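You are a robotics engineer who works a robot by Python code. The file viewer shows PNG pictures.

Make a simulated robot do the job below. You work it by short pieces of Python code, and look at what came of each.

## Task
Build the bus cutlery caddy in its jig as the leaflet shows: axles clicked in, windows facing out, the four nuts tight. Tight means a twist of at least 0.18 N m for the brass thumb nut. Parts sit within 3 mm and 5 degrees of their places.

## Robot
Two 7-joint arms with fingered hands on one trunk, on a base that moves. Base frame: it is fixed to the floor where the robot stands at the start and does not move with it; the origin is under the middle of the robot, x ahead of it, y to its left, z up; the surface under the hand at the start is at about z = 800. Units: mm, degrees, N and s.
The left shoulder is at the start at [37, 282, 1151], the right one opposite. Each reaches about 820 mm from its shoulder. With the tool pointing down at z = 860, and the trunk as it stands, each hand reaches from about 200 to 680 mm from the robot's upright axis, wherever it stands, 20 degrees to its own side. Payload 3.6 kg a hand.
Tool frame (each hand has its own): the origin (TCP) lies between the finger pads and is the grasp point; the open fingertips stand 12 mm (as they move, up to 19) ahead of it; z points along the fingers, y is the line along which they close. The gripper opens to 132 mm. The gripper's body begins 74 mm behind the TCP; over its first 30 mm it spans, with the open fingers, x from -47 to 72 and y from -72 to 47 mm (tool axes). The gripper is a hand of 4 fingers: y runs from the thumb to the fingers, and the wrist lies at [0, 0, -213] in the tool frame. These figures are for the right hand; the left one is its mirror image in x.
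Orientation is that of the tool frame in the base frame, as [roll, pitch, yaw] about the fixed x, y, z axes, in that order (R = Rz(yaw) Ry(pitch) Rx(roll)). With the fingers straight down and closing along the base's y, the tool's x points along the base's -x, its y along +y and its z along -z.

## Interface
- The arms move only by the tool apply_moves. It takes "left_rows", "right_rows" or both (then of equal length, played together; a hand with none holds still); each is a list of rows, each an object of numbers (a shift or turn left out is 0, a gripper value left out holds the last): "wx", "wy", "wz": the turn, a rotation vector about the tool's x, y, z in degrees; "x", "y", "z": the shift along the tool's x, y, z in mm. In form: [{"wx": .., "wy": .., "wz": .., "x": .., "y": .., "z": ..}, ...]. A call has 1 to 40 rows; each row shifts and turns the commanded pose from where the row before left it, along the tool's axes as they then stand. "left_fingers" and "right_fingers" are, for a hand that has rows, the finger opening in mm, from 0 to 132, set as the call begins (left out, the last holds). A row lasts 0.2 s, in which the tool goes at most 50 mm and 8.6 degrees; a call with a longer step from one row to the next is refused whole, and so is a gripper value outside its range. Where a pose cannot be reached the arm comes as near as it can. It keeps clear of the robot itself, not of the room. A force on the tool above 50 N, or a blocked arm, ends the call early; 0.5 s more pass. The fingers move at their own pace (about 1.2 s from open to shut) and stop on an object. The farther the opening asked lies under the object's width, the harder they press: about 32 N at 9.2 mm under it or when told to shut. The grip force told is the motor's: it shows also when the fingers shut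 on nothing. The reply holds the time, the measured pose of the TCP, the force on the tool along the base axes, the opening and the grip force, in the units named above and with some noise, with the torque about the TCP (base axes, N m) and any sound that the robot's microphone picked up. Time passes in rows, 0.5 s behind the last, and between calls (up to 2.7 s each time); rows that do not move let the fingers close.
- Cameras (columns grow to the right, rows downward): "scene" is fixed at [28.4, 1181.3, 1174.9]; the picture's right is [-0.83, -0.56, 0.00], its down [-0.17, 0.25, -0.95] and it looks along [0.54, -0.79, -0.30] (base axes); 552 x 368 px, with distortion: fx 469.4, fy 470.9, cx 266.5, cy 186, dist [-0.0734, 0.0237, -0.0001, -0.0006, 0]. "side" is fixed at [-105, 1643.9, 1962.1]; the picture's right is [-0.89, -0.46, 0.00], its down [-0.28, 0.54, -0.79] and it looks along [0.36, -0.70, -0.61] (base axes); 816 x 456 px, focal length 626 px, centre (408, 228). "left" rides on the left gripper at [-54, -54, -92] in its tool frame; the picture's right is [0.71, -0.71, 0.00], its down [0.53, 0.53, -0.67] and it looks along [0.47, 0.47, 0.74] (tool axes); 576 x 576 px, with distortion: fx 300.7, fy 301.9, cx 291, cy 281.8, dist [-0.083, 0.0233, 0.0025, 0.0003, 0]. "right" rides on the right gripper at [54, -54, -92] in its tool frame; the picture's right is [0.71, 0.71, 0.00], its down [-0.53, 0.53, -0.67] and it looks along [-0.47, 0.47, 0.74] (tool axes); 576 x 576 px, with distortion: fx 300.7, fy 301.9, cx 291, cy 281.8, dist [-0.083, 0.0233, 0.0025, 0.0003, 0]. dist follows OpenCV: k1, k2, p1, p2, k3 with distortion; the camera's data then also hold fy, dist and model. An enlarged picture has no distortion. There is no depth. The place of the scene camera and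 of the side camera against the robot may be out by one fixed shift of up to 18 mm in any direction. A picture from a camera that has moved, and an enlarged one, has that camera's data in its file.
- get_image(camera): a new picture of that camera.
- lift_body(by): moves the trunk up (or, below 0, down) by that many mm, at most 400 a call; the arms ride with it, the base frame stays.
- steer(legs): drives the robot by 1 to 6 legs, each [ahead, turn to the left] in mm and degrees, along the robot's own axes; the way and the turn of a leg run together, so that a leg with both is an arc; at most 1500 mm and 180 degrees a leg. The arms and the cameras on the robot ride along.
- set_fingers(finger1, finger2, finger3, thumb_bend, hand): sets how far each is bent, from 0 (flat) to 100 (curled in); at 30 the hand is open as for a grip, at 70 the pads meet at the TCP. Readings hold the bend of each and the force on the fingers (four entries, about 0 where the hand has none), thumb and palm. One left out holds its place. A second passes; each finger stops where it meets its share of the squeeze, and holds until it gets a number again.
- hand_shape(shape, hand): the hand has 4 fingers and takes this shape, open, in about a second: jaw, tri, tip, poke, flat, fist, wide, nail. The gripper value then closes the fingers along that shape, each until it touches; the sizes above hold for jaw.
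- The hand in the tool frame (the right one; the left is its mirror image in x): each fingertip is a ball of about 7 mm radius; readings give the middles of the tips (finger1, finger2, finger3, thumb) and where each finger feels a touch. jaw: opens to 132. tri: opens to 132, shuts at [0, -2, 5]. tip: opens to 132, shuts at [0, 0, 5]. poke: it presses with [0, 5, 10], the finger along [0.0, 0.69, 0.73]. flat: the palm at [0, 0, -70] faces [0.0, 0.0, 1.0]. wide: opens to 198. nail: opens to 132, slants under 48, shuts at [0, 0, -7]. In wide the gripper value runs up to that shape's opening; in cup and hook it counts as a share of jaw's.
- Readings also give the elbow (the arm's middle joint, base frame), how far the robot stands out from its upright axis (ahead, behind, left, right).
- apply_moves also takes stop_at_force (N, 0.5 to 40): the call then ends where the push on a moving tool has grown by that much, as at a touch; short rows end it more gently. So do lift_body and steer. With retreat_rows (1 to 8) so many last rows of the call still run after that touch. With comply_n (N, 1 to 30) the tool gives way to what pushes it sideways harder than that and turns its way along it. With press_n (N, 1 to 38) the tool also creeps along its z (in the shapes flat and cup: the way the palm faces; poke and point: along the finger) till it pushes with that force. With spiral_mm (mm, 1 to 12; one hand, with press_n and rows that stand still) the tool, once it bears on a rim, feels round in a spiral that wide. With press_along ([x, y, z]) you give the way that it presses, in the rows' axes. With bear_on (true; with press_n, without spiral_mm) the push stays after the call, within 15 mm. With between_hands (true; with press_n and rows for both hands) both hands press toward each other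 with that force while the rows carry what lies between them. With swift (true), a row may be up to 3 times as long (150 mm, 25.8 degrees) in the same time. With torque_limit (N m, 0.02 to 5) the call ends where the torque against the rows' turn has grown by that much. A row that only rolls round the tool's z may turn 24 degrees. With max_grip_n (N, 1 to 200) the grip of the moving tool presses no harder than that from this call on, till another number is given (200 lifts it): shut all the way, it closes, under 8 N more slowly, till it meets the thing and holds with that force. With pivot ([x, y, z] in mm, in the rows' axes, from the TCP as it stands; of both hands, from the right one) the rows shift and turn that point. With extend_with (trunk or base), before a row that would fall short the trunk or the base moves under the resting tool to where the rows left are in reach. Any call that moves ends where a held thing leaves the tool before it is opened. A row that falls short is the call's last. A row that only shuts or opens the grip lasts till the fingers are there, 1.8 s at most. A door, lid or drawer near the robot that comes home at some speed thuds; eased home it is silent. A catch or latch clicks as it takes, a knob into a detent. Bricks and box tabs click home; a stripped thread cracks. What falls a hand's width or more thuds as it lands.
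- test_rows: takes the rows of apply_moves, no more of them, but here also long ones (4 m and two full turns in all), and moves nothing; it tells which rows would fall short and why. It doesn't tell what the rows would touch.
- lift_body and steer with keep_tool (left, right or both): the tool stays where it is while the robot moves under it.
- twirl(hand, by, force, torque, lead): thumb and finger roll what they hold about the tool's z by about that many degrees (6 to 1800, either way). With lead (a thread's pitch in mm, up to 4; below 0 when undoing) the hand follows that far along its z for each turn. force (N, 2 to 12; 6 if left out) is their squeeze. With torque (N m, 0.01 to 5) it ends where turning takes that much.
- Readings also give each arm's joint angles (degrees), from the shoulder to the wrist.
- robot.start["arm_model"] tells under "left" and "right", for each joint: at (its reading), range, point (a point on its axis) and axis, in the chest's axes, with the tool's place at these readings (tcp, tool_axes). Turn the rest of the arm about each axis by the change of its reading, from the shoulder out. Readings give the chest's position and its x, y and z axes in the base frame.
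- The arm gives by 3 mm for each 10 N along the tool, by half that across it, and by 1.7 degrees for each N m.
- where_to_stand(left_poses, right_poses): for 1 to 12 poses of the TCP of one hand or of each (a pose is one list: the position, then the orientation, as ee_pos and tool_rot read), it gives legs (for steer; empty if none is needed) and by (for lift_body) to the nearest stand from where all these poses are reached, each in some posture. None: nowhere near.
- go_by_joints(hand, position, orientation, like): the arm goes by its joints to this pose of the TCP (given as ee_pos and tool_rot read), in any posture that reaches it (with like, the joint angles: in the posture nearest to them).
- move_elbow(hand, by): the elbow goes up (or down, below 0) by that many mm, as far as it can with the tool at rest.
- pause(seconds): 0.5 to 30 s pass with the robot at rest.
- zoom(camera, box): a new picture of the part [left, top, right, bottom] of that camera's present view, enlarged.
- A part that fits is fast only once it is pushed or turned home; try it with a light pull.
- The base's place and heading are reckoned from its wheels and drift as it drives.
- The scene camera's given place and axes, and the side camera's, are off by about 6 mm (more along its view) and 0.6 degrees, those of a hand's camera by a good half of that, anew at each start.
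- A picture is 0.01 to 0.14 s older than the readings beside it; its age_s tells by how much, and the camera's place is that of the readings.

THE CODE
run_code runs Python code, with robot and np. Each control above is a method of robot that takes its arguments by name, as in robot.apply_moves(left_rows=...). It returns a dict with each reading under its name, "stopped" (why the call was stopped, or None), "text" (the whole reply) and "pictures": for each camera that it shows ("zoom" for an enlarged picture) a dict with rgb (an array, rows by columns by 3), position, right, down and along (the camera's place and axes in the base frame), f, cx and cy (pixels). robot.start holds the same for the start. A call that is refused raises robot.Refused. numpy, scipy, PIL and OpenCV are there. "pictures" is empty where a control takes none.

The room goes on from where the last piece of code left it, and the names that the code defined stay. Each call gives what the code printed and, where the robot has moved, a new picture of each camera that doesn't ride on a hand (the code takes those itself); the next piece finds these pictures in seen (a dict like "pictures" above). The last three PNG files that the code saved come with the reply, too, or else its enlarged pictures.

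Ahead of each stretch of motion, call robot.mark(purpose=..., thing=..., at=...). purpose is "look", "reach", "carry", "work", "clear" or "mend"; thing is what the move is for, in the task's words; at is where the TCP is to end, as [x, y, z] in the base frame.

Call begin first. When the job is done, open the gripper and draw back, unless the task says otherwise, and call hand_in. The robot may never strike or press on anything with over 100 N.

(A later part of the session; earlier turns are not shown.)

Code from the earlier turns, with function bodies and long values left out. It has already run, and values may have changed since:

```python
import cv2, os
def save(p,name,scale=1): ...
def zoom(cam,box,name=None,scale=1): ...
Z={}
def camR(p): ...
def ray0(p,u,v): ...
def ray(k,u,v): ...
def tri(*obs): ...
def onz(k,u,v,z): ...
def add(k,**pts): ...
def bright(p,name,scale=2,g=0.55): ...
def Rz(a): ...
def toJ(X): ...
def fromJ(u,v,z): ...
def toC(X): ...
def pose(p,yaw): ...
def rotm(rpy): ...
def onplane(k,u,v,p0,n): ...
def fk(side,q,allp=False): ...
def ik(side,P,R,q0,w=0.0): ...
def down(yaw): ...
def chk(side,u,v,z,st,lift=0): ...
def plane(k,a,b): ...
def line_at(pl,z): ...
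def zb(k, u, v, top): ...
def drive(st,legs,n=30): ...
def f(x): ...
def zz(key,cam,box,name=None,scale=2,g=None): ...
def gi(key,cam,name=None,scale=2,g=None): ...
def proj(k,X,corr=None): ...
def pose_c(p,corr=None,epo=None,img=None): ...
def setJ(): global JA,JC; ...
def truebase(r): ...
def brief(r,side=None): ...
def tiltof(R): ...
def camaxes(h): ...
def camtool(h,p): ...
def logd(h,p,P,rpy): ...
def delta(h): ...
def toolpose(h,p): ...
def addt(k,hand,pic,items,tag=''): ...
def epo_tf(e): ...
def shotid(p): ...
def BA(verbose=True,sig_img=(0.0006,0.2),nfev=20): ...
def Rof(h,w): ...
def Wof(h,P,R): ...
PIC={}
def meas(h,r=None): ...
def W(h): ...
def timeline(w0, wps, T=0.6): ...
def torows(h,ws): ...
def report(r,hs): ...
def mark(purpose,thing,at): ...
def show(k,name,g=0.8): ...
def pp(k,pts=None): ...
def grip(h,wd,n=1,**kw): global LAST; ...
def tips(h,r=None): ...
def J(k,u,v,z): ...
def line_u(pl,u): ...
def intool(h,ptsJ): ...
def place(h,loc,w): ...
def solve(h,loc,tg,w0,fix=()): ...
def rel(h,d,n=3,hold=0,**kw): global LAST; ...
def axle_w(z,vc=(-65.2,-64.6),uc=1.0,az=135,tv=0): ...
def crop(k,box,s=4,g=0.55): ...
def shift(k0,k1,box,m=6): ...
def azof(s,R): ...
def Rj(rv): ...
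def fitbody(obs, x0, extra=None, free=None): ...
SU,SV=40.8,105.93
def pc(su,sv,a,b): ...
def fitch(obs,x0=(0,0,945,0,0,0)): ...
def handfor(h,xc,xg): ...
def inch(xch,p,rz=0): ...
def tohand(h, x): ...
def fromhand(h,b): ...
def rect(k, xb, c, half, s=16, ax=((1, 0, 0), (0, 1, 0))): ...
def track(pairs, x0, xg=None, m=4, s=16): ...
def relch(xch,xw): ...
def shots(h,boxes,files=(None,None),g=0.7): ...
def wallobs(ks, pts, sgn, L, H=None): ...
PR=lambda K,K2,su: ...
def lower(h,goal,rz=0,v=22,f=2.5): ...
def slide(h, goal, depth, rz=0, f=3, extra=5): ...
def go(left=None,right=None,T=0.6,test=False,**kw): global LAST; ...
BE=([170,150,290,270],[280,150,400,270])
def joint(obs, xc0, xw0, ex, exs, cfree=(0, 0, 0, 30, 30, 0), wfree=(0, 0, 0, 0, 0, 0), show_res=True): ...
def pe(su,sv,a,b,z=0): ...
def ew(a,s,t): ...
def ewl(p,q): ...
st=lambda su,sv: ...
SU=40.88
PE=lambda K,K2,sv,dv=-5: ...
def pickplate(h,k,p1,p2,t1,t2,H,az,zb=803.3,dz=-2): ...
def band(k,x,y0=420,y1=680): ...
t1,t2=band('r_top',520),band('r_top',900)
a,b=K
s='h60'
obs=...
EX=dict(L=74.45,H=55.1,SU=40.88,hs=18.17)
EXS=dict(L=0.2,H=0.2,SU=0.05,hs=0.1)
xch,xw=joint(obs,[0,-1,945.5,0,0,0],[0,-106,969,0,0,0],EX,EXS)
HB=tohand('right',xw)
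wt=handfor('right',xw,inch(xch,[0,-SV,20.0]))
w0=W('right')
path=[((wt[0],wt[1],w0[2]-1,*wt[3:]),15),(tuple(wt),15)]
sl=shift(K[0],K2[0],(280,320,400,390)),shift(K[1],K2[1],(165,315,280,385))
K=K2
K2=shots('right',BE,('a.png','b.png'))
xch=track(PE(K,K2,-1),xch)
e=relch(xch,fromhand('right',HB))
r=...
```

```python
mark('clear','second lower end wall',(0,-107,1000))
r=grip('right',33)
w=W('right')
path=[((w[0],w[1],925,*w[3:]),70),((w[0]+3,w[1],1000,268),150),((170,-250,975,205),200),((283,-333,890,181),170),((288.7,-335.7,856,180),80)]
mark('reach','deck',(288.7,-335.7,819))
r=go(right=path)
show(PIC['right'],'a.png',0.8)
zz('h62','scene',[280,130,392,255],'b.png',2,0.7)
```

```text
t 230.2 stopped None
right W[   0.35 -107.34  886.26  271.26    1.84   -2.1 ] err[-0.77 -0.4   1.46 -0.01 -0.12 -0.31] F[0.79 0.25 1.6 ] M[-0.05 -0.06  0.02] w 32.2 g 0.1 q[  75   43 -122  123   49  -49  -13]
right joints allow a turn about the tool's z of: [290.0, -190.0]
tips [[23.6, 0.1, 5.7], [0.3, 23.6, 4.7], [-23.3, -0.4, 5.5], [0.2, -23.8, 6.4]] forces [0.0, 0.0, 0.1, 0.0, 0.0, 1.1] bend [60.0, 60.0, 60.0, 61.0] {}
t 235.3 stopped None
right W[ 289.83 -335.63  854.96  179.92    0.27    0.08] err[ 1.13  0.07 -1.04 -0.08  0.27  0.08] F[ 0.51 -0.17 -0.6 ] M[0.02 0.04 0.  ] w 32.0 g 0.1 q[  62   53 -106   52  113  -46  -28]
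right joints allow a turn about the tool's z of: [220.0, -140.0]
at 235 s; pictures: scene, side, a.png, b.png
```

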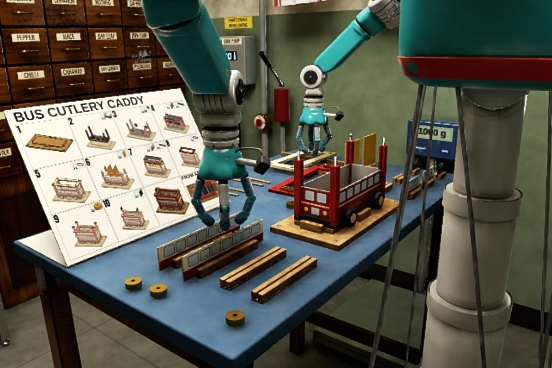

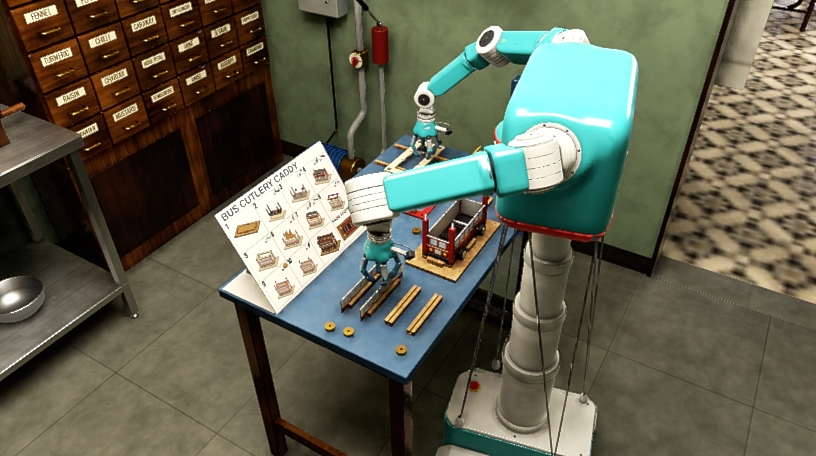

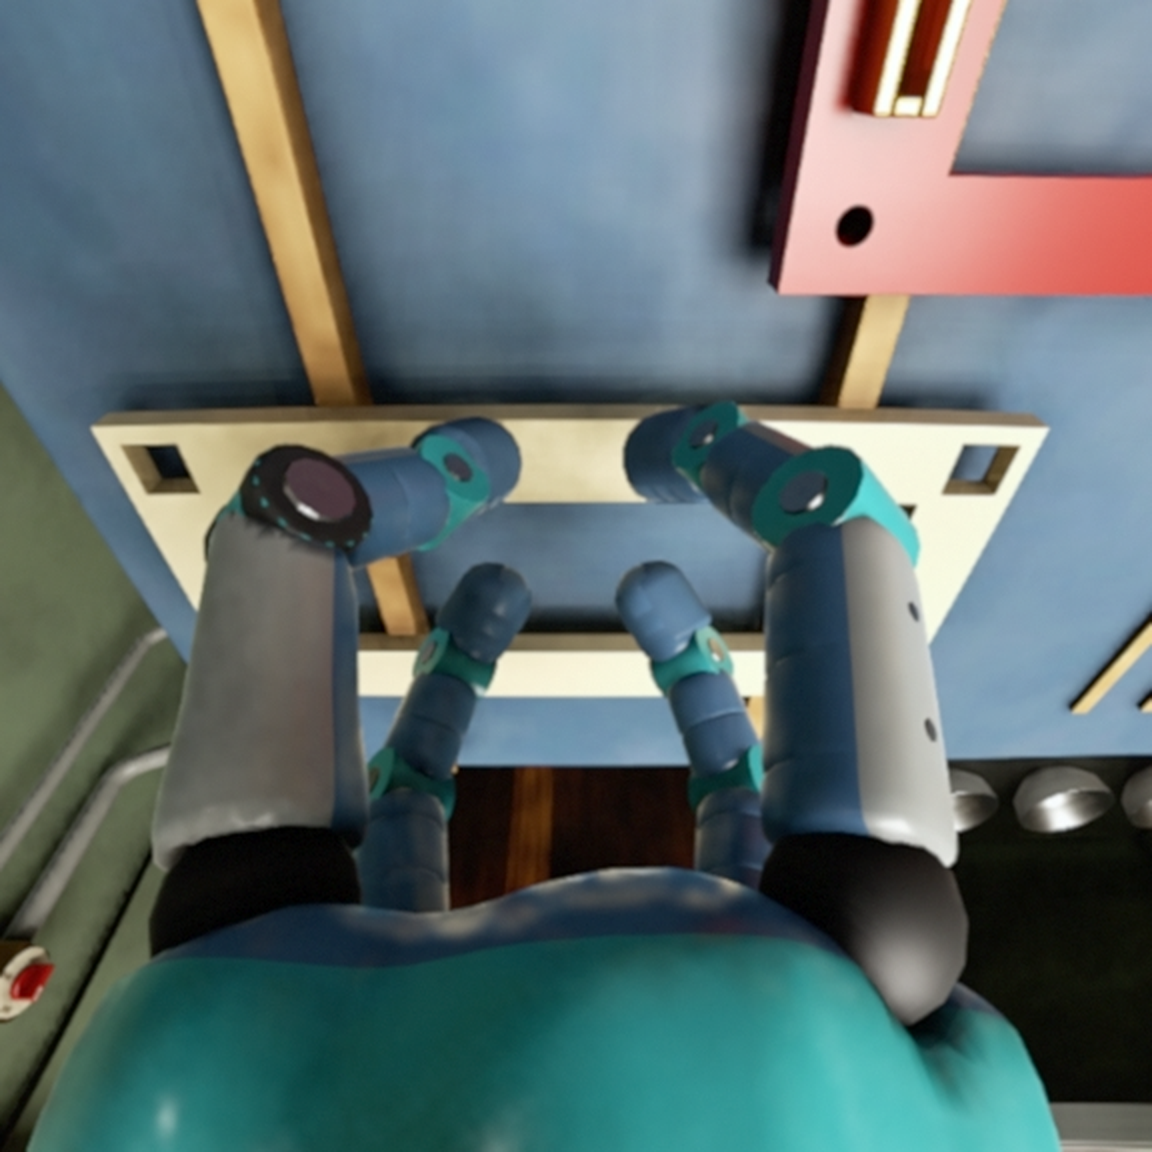

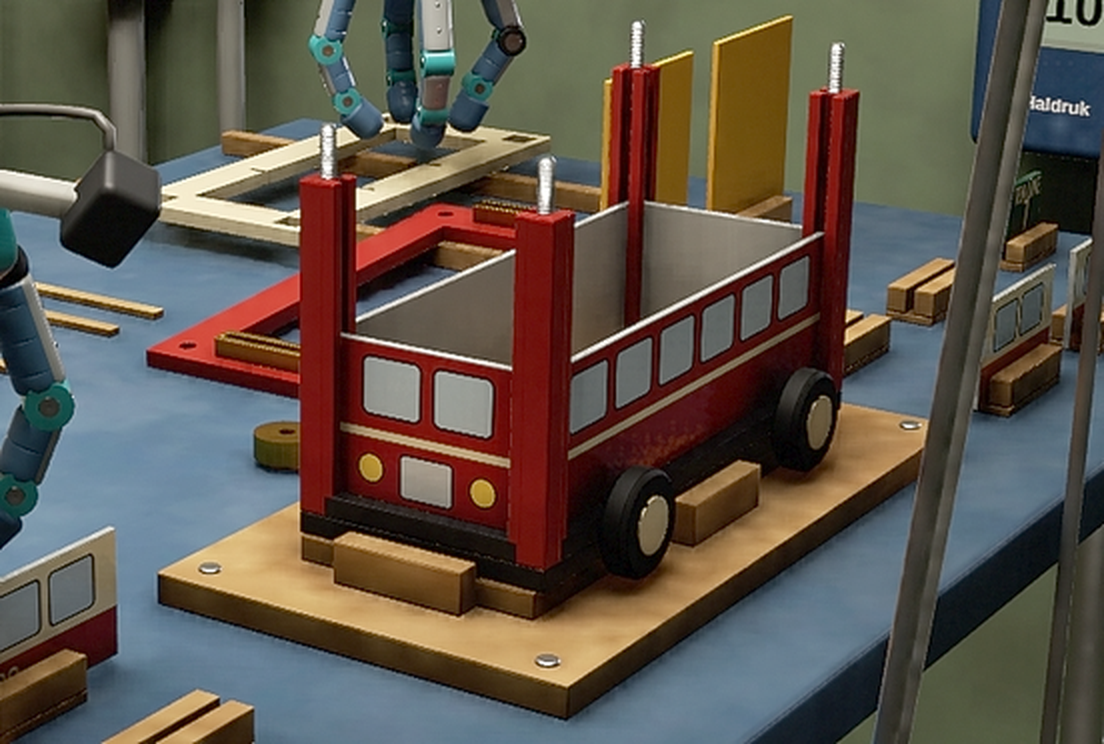

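```python
K=shots('right',([30,180,130,280],[440,180,540,280],[200,190,376,366]),('a.png','b.png','c.png'),0.9)
```

```text
at 235 s; pictures: a.png, b.png, c.png
```

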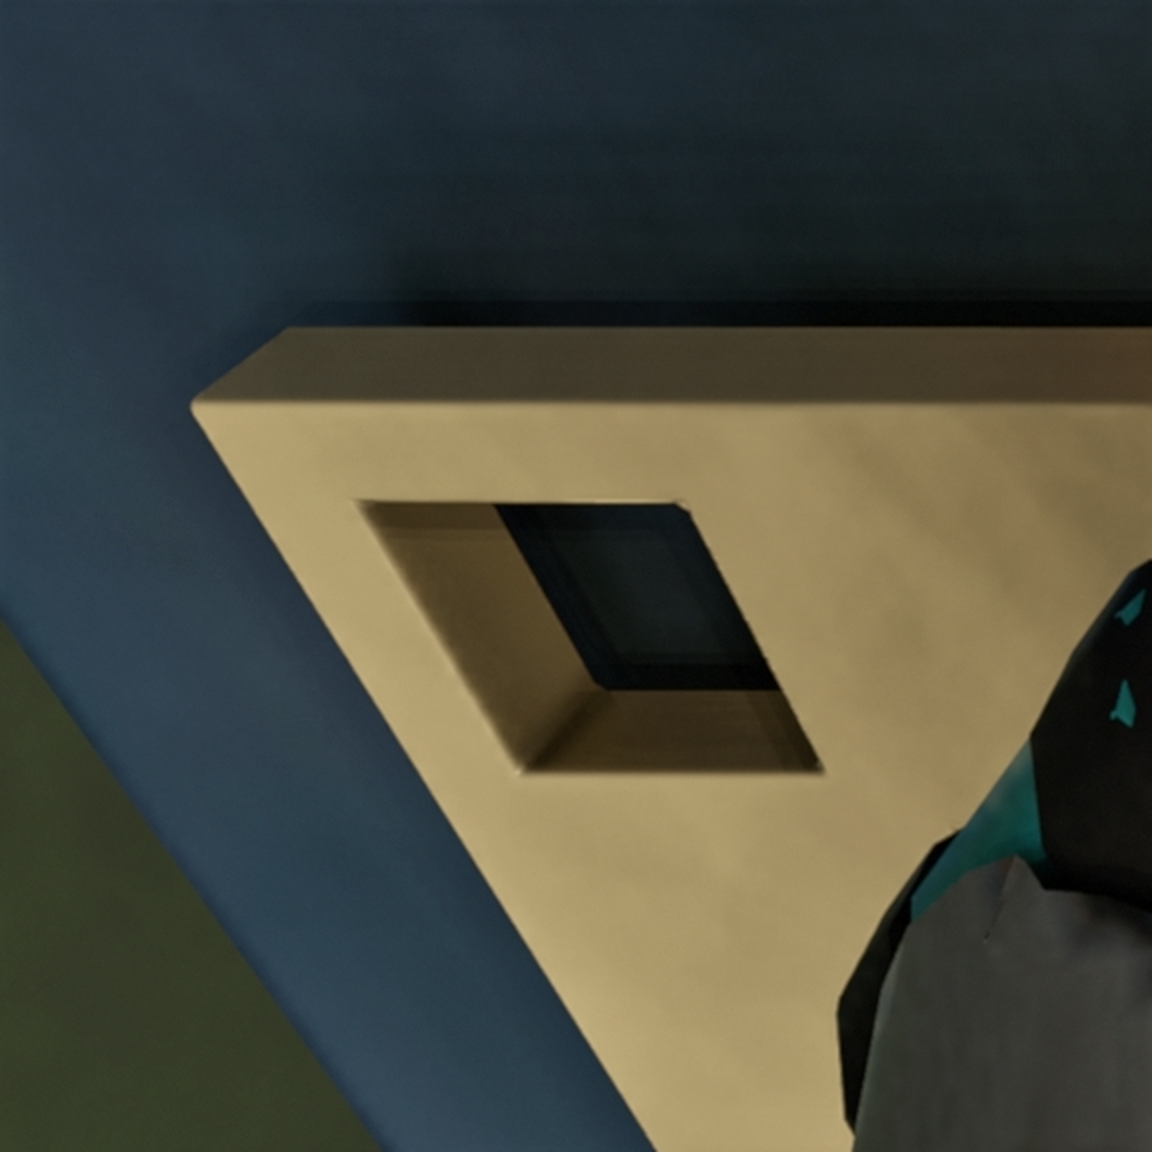

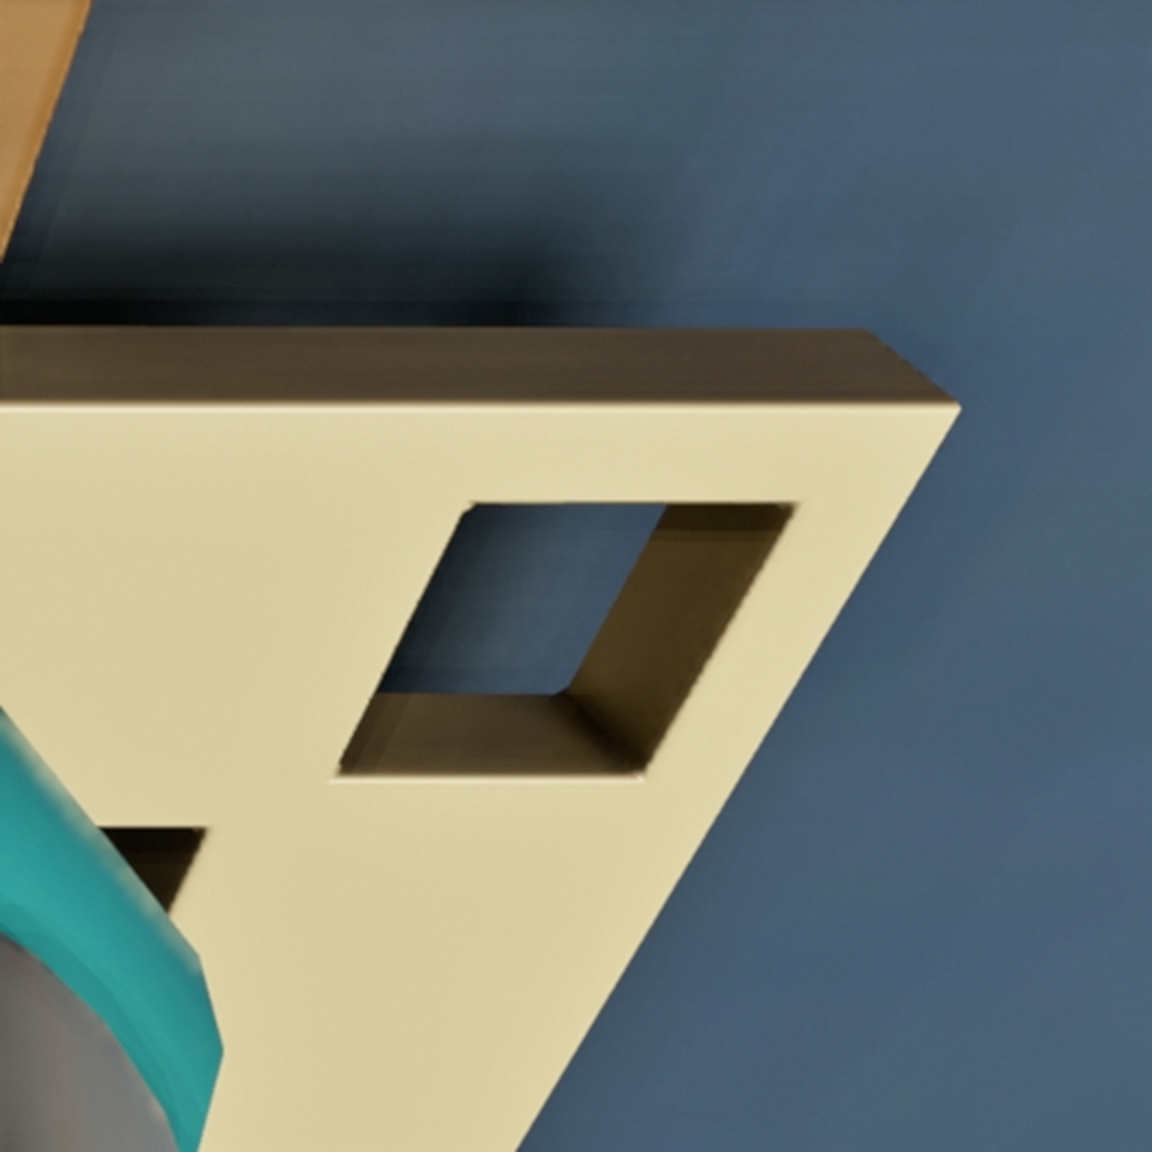

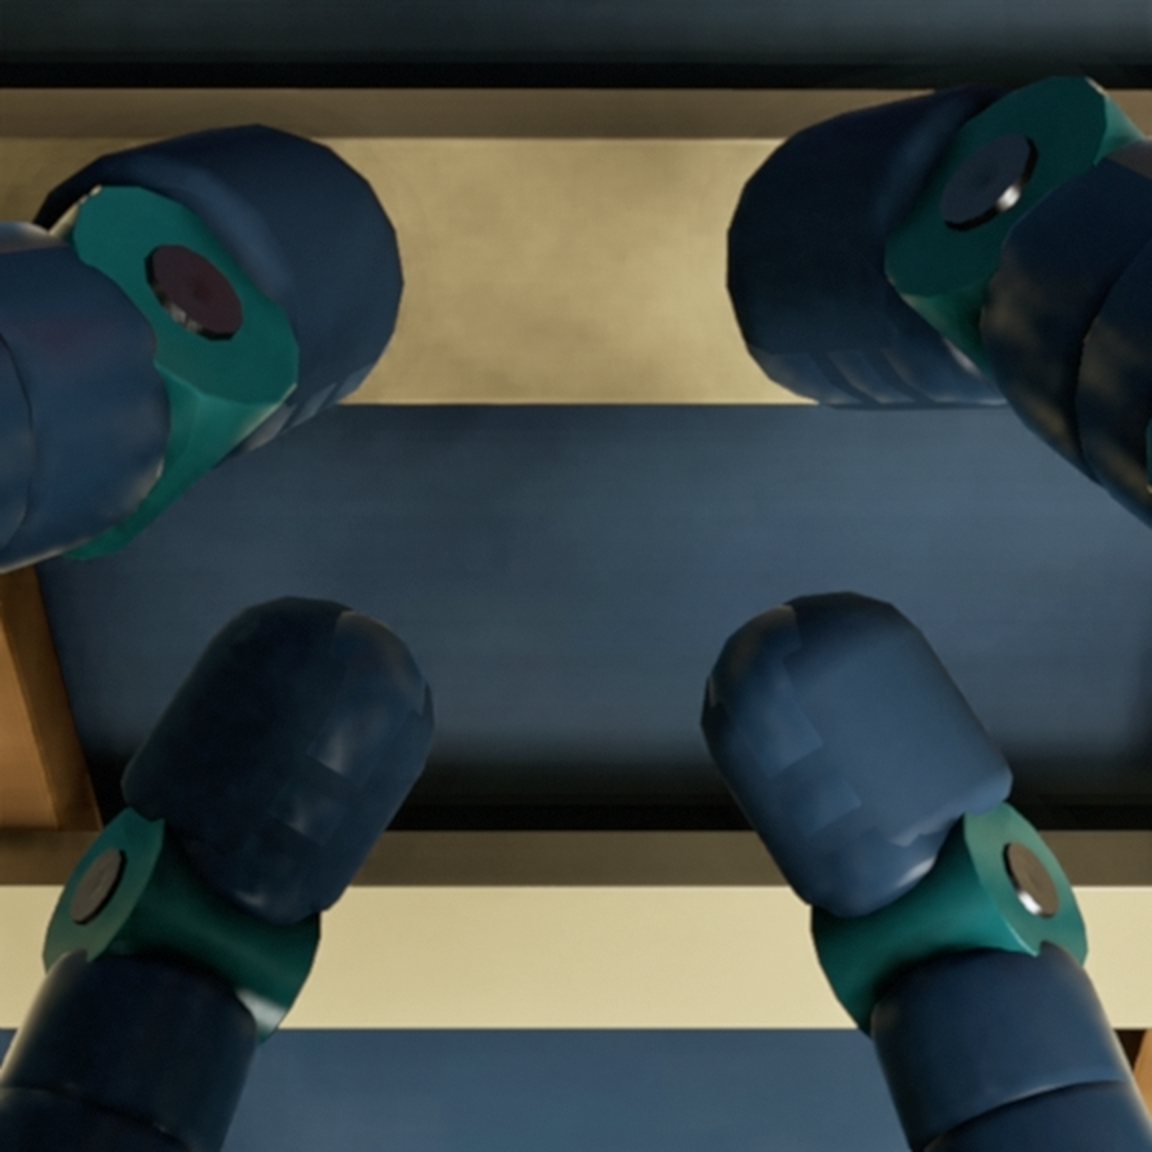

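```python
a,b,c=K
def dh(su,sv,p,q,t=0): return lambda e:[su*SU+p*e['hh'],sv*SV+q*e['hh'],-t*e['T']]
def dc(su,sv,t=0): return lambda e:[su*e['A'],sv*e['B'],-t*e['T']]
def dl(n,su,t=0): return lambda e:[[su*e[n],-50,-t*e['T']],[su*e[n],50,-t*e['T']]]
def de(sv): return lambda e:[[-50,sv*e['B'],0],[0,sv*e['B'],0]]
obs=[('w',a,(187,402),dc(-1,-1)),('w',a,(289,326),dc(-1,-1,1)),('w',a,(358,502),dh(-1,-1,-1,-1)),('w',a,(686,502),dh(-1,-1,-1,1)),('w',a,(826,772),dh(-1,-1,1,1)),('w',a,(523,772),dh(-1,-1,1,-1)),('w',a,(607,690),dh(-1,-1,1,-1,1)),('w',a,(655,1150),de(-1)),
 ('w',b,(965,405),dc(-1,1)),('w',b,(866,329),dc(-1,1,1)),('w',b,(799,502),dh(-1,1,-1,1)),('w',b,(468,502),dh(-1,1,-1,-1)),('w',b,(334,775),dh(-1,1,1,-1)),('w',b,(642,775),dh(-1,1,1,1)),('w',b,(562,694),dh(-1,1,1,1,1)),('w',b,(517,1150),de(1)),
 ('w',b,(209,827),lambda e:[-e['Ai'],e['Bi'],0]),
 ('w',c,(570,138),dl('A',-1)),('w',c,(570,88),dl('A',-1,1)),('w',c,(570,404),dl('Ai',-1)),('w',c,(570,885),dl('Ai',1)),('w',c,(570,830),dl('Ai',1,1)),('w',c,(570,1028),dl('A',1))]
ED=dict(A=53,B=119,hh=7.9,Ai=29,Bi=95,T=8)
_,xd=joint(obs,[0,0,945,0,0,0],[329.7,-335.7,818.6,0,0,0],ED,{n:3 for n in ED},cfree=(1,)*6,wfree=(0,0,0,10,10,0))
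print(W('right'))
```

```text
chassis [  0.   0. 945.   0.   0.   0.] part [ 333.97 -336.48  817.68   -0.13   -0.08   -0.42] {'A': np.float64(53.72), 'B': np.float64(118.8), 'hh': np.float64(7.73), 'Ai': np.float64(29.97), 'Bi': np.float64(93.16), 'T': np.float64(7.63)} off []
rel [ 333.97 -336.48 -127.32   -0.13   -0.08   -0.42] sd [0.02 0.06 0.04 0.05 0.05 0.03]
[[1, 1], [1, 0], [0, -1], [0, 0], [1, 1], [-2, 0], [-4, -1], [-1], [1, 0], [1, -2], [-2, 1], [0, 1], [0, 1], [-1, 1], [0, -2], [-1], [0, 0], [0], [2], [0], [1], [0], [-1]]
[ 289.83 -335.63  854.96  179.92    0.27    0.08]
at 235 s; pictures: none, as the robot has not moved
```

```python
ED=dict(A=53.72,B=118.8,hh=7.73,Ai=29.97,Bi=93.16,T=7.63)
g=xd[:3]+Rj(xd[3:6])@np.array([-41.85,0,0.6])
r=go(right=[((g[0],g[1],845,180+xd[5],0,0),30),((g[0],g[1],g[2],180+xd[5],0,0),40)],T=0.5,right_fingers=56)
show(PIC['right'],'a.png',0.8)
r=grip('right',0,n=2,max_grip_n=30)
show(PIC['right'],'b.png',0.8)
zz('h63','scene',[265,130,357,191],'c.png',2,0.7)
```

```text
t 237.2 stopped None
right W[ 293.24 -335.81  819.37  179.6    -0.11   -0.21] err[ 1.12  0.36  1.15  0.02 -0.11 -0.21] F[-0.37 -0.52 -0.1 ] M[ 0.02  0.   -0.03] w 54.2 g 0.1 q[  56   46 -102   40  115  -47  -35]
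right joints allow a turn about the tool's z of: [220.0, -140.0]
t 238.8 stopped None
right W[ 293.17 -335.9   819.12  179.55   -0.08   -0.19] err[ 1.05  0.26  0.9  -0.03 -0.08 -0.19] F[-0.4  -0.03 -0.3 ] M[-0.02  0.06  0.01] w 33.4 g 29.9 q[  56   46 -102   40  115  -47  -35]
right joints allow a turn about the tool's z of: [220.0, -140.0]
tips [[20.4, 0.4, 4.3], [0.1, 21.9, 4.0], [-21.8, 0.5, 3.4], [0.6, -21.0, 3.8]] forces [29.8, 31.0, 31.9, 0.0, 33.1, 0.0] bend [62.0, 62.0, 61.0, 60.0] {'right_touch': [[19.0, 1.8, 3.0], [2.1, 19.9, 4.5], [-20.6, -2.8, 3.3], [-2.7, -19.2, 3.7]]}
at 239 s; pictures: scene, side, a.png, b.png, c.png
```

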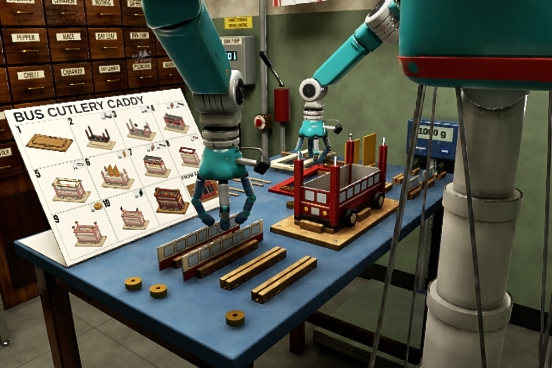

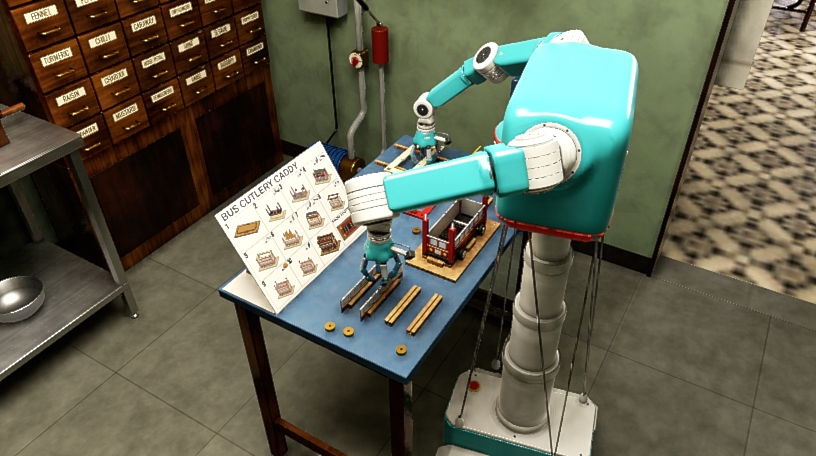

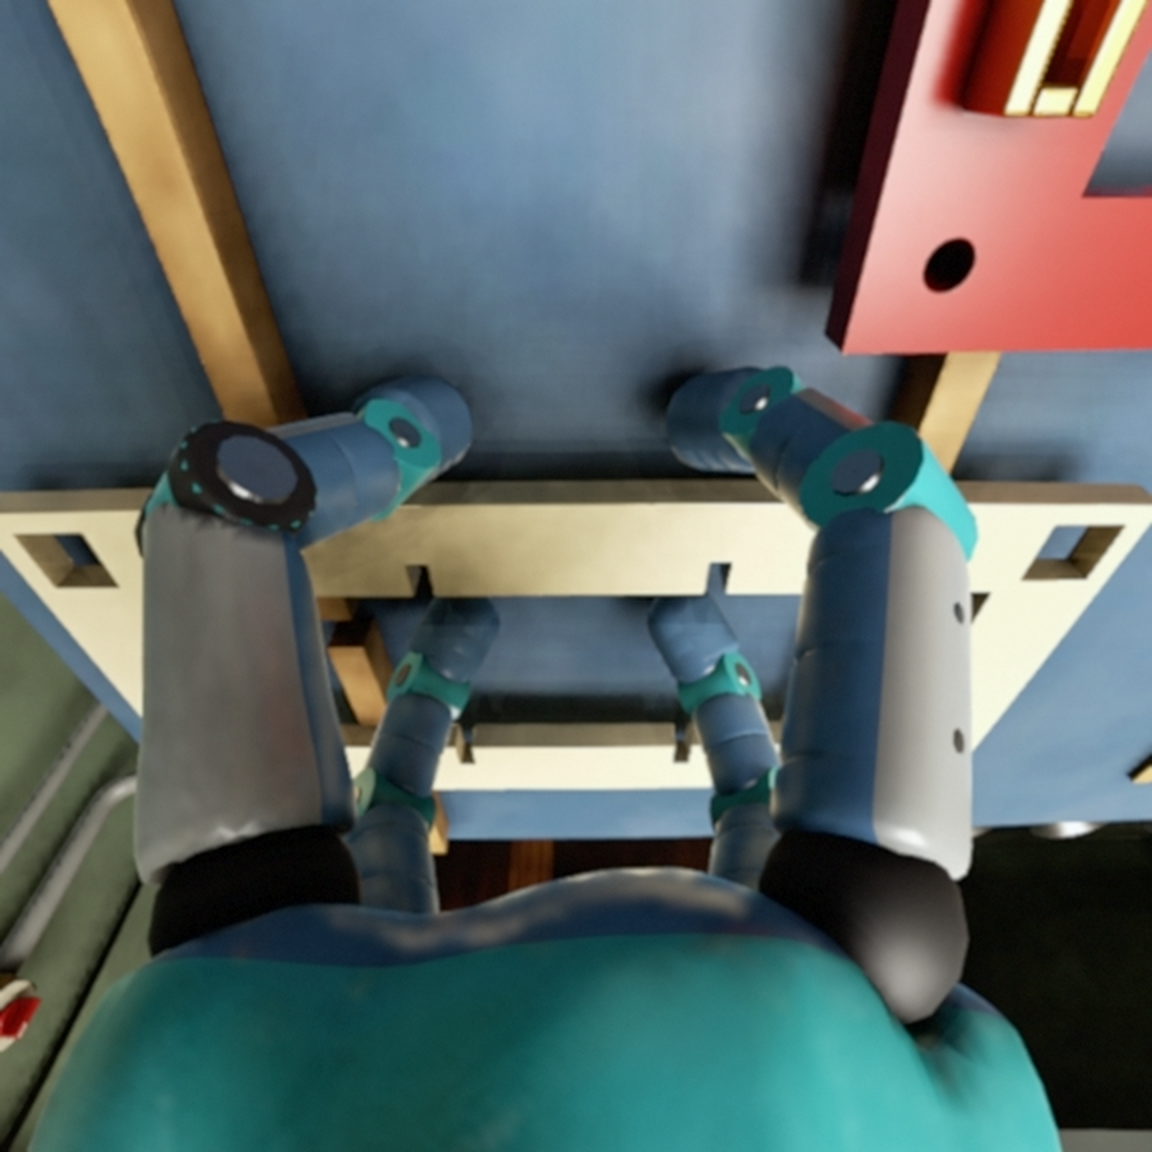

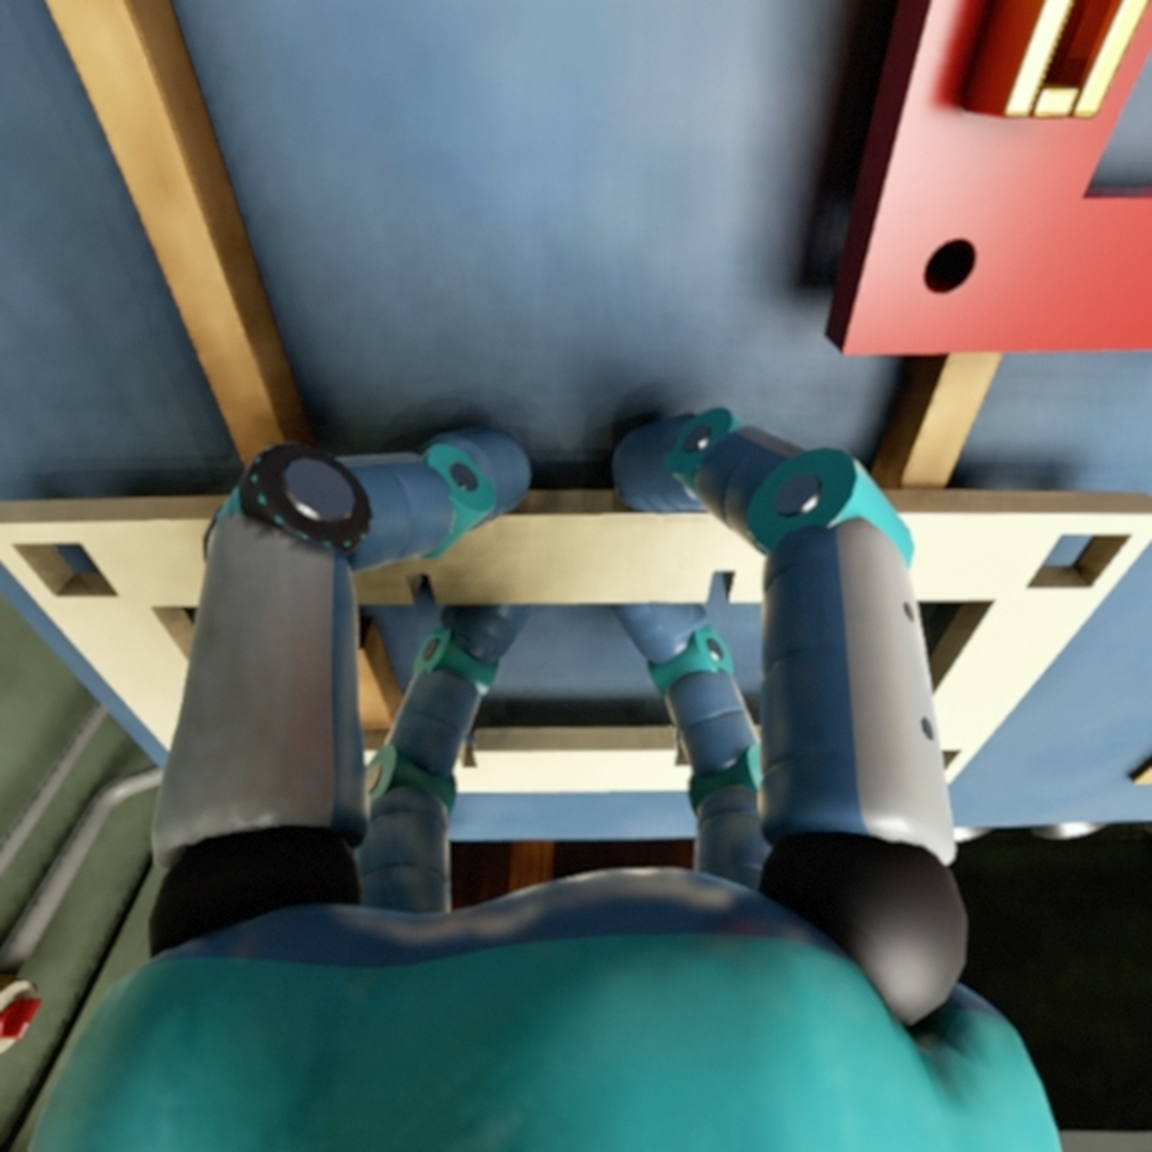

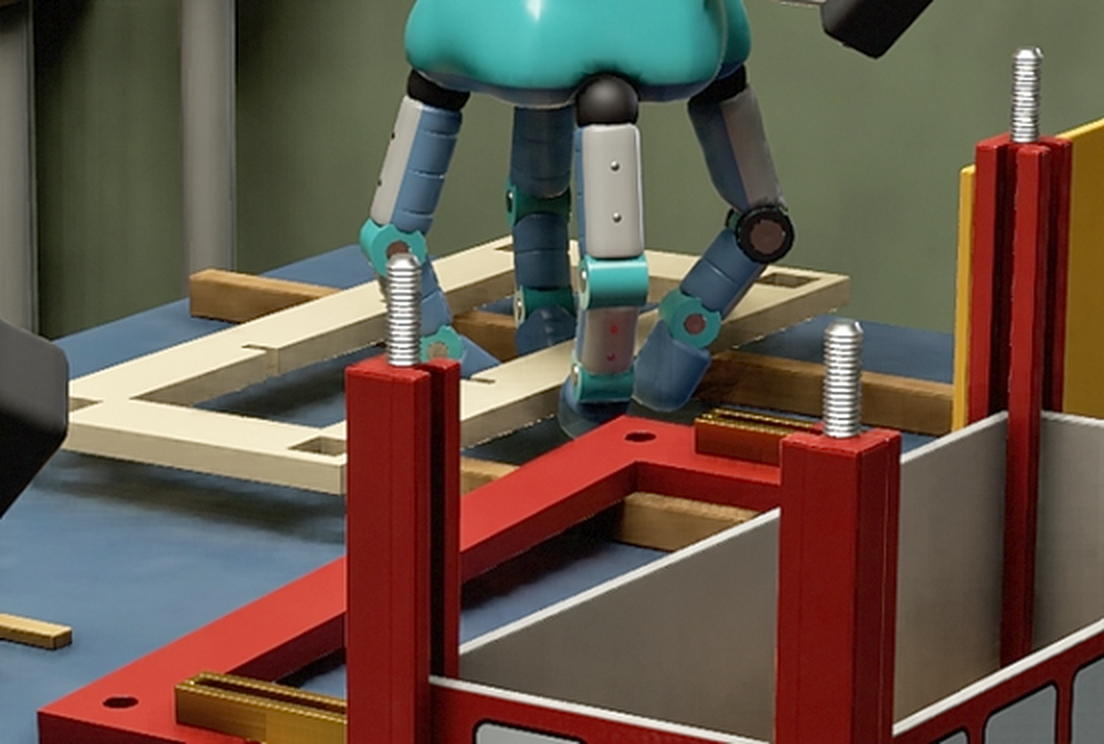

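```python
w=W('right'); k0=PIC['right']
mark('carry','deck',(-41.3,-1.3,899))
r=go(right=[((w[0],w[1],848,*w[3:]),50),((215,-235,985,180),140)])
tips('right')
show(PIC['right'],'a.png',0.8)
print([shift(k0,PIC['right'],b) for b in[(3,265,62,302),(510,262,570,298),(232,362,262,398)]])
```

```text
t 241.8 stopped None
right W[ 213.44 -236.26  985.83  180.03   -0.31   -0.24] err[-1.56 -1.26  0.83  0.03 -0.31 -0.24] F[-0.48 -0.33 -0.8 ] M[-0.    0.05 -0.01] w 33.4 g 30.6 q[  87   67 -119  100   96  -46   11]
right joints allow a turn about the tool's z of: [170.0, -180.0]
tips [[20.4, 0.4, 4.3], [0.1, 21.9, 4.0], [-21.8, 0.5, 3.4], [0.6, -21.0, 3.8]] forces [30.2, 31.3, 31.9, 0.0, 32.9, 0.0] bend [62.0, 62.0, 61.0, 60.0] {'right_touch': [[19.4, 2.1, 4.2], [2.7, 19.9, 3.8], [-20.7, -1.6, 4.3], [-2.2, -19.2, 4.0]]}
[array([ 0.88, -0.5 ,  0.97]), array([0.75, 0.62, 0.97]), array([ 0.25, -1.5 ,  0.97])]
at 242 s; pictures: scene, side, a.png
```

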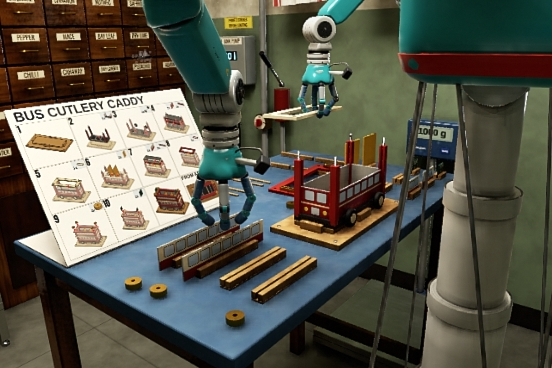

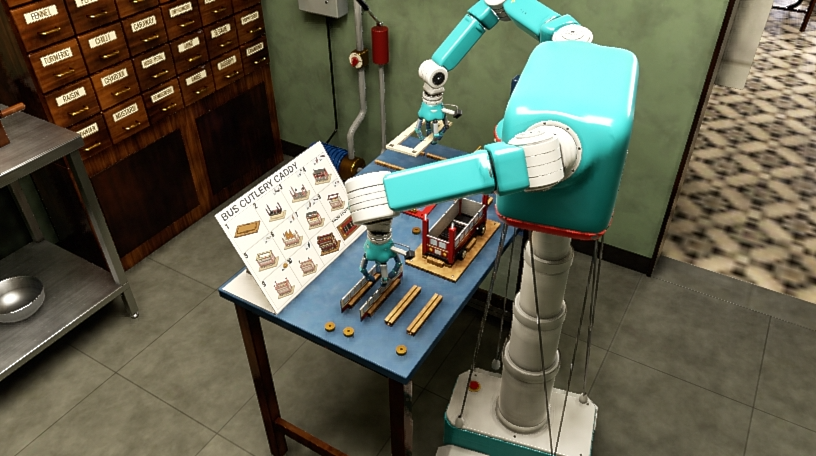

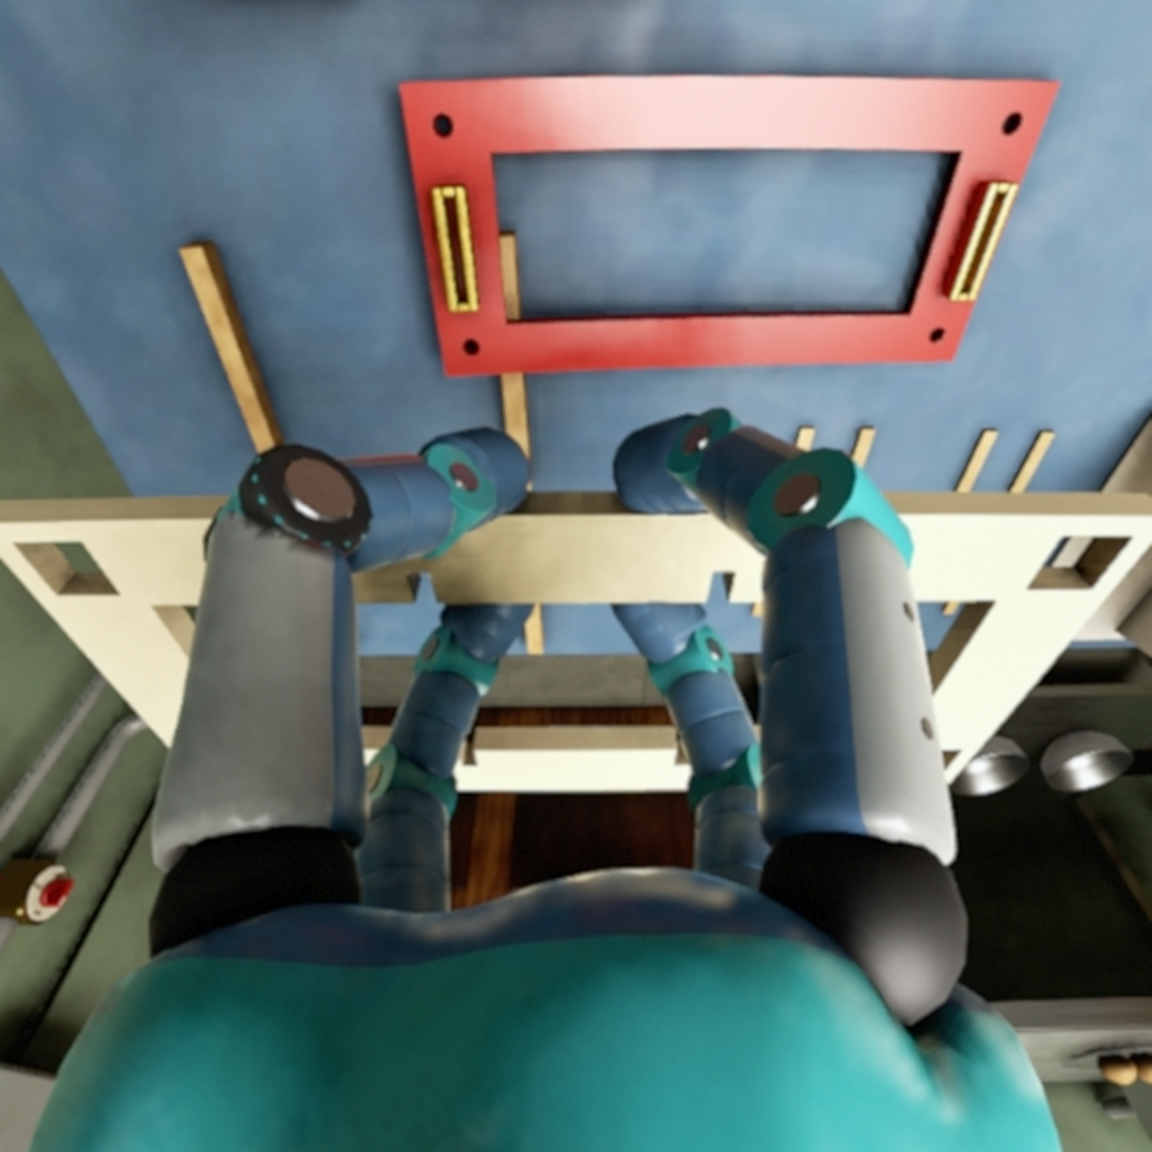

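```python
zz('roofA','right',[180,20,380,220],None); zz('roofB','right',[350,20,550,220],None); KR=PIC['right']
r=go(right=[((60,-80,993,180),170),((-38,-3,991,180.2),130),((-41.3,-1.3,978,180.2),50)])
show(PIC['right'],'a.png',0.8)
BD=([0,190,130,320],[446,190,576,320])
K=shots('right',BD,('b.png','c.png'),0.8)
```

```text
t 245.5 stopped None
right W[-43.55  -1.43 975.41 180.08   0.31   0.1 ] err[-2.25 -0.13 -2.59 -0.12  0.31  0.1 ] F[-0.33 -1.02 -1.7 ] M[-0.02  0.07  0.01] w 33.4 g 30.3 q[  87   26 -110  127   65  -61   92]
right joints allow a turn about the tool's z of: [110.0, -160.0]
at 245 s; pictures: scene, side, a.png, b.png, c.png
```

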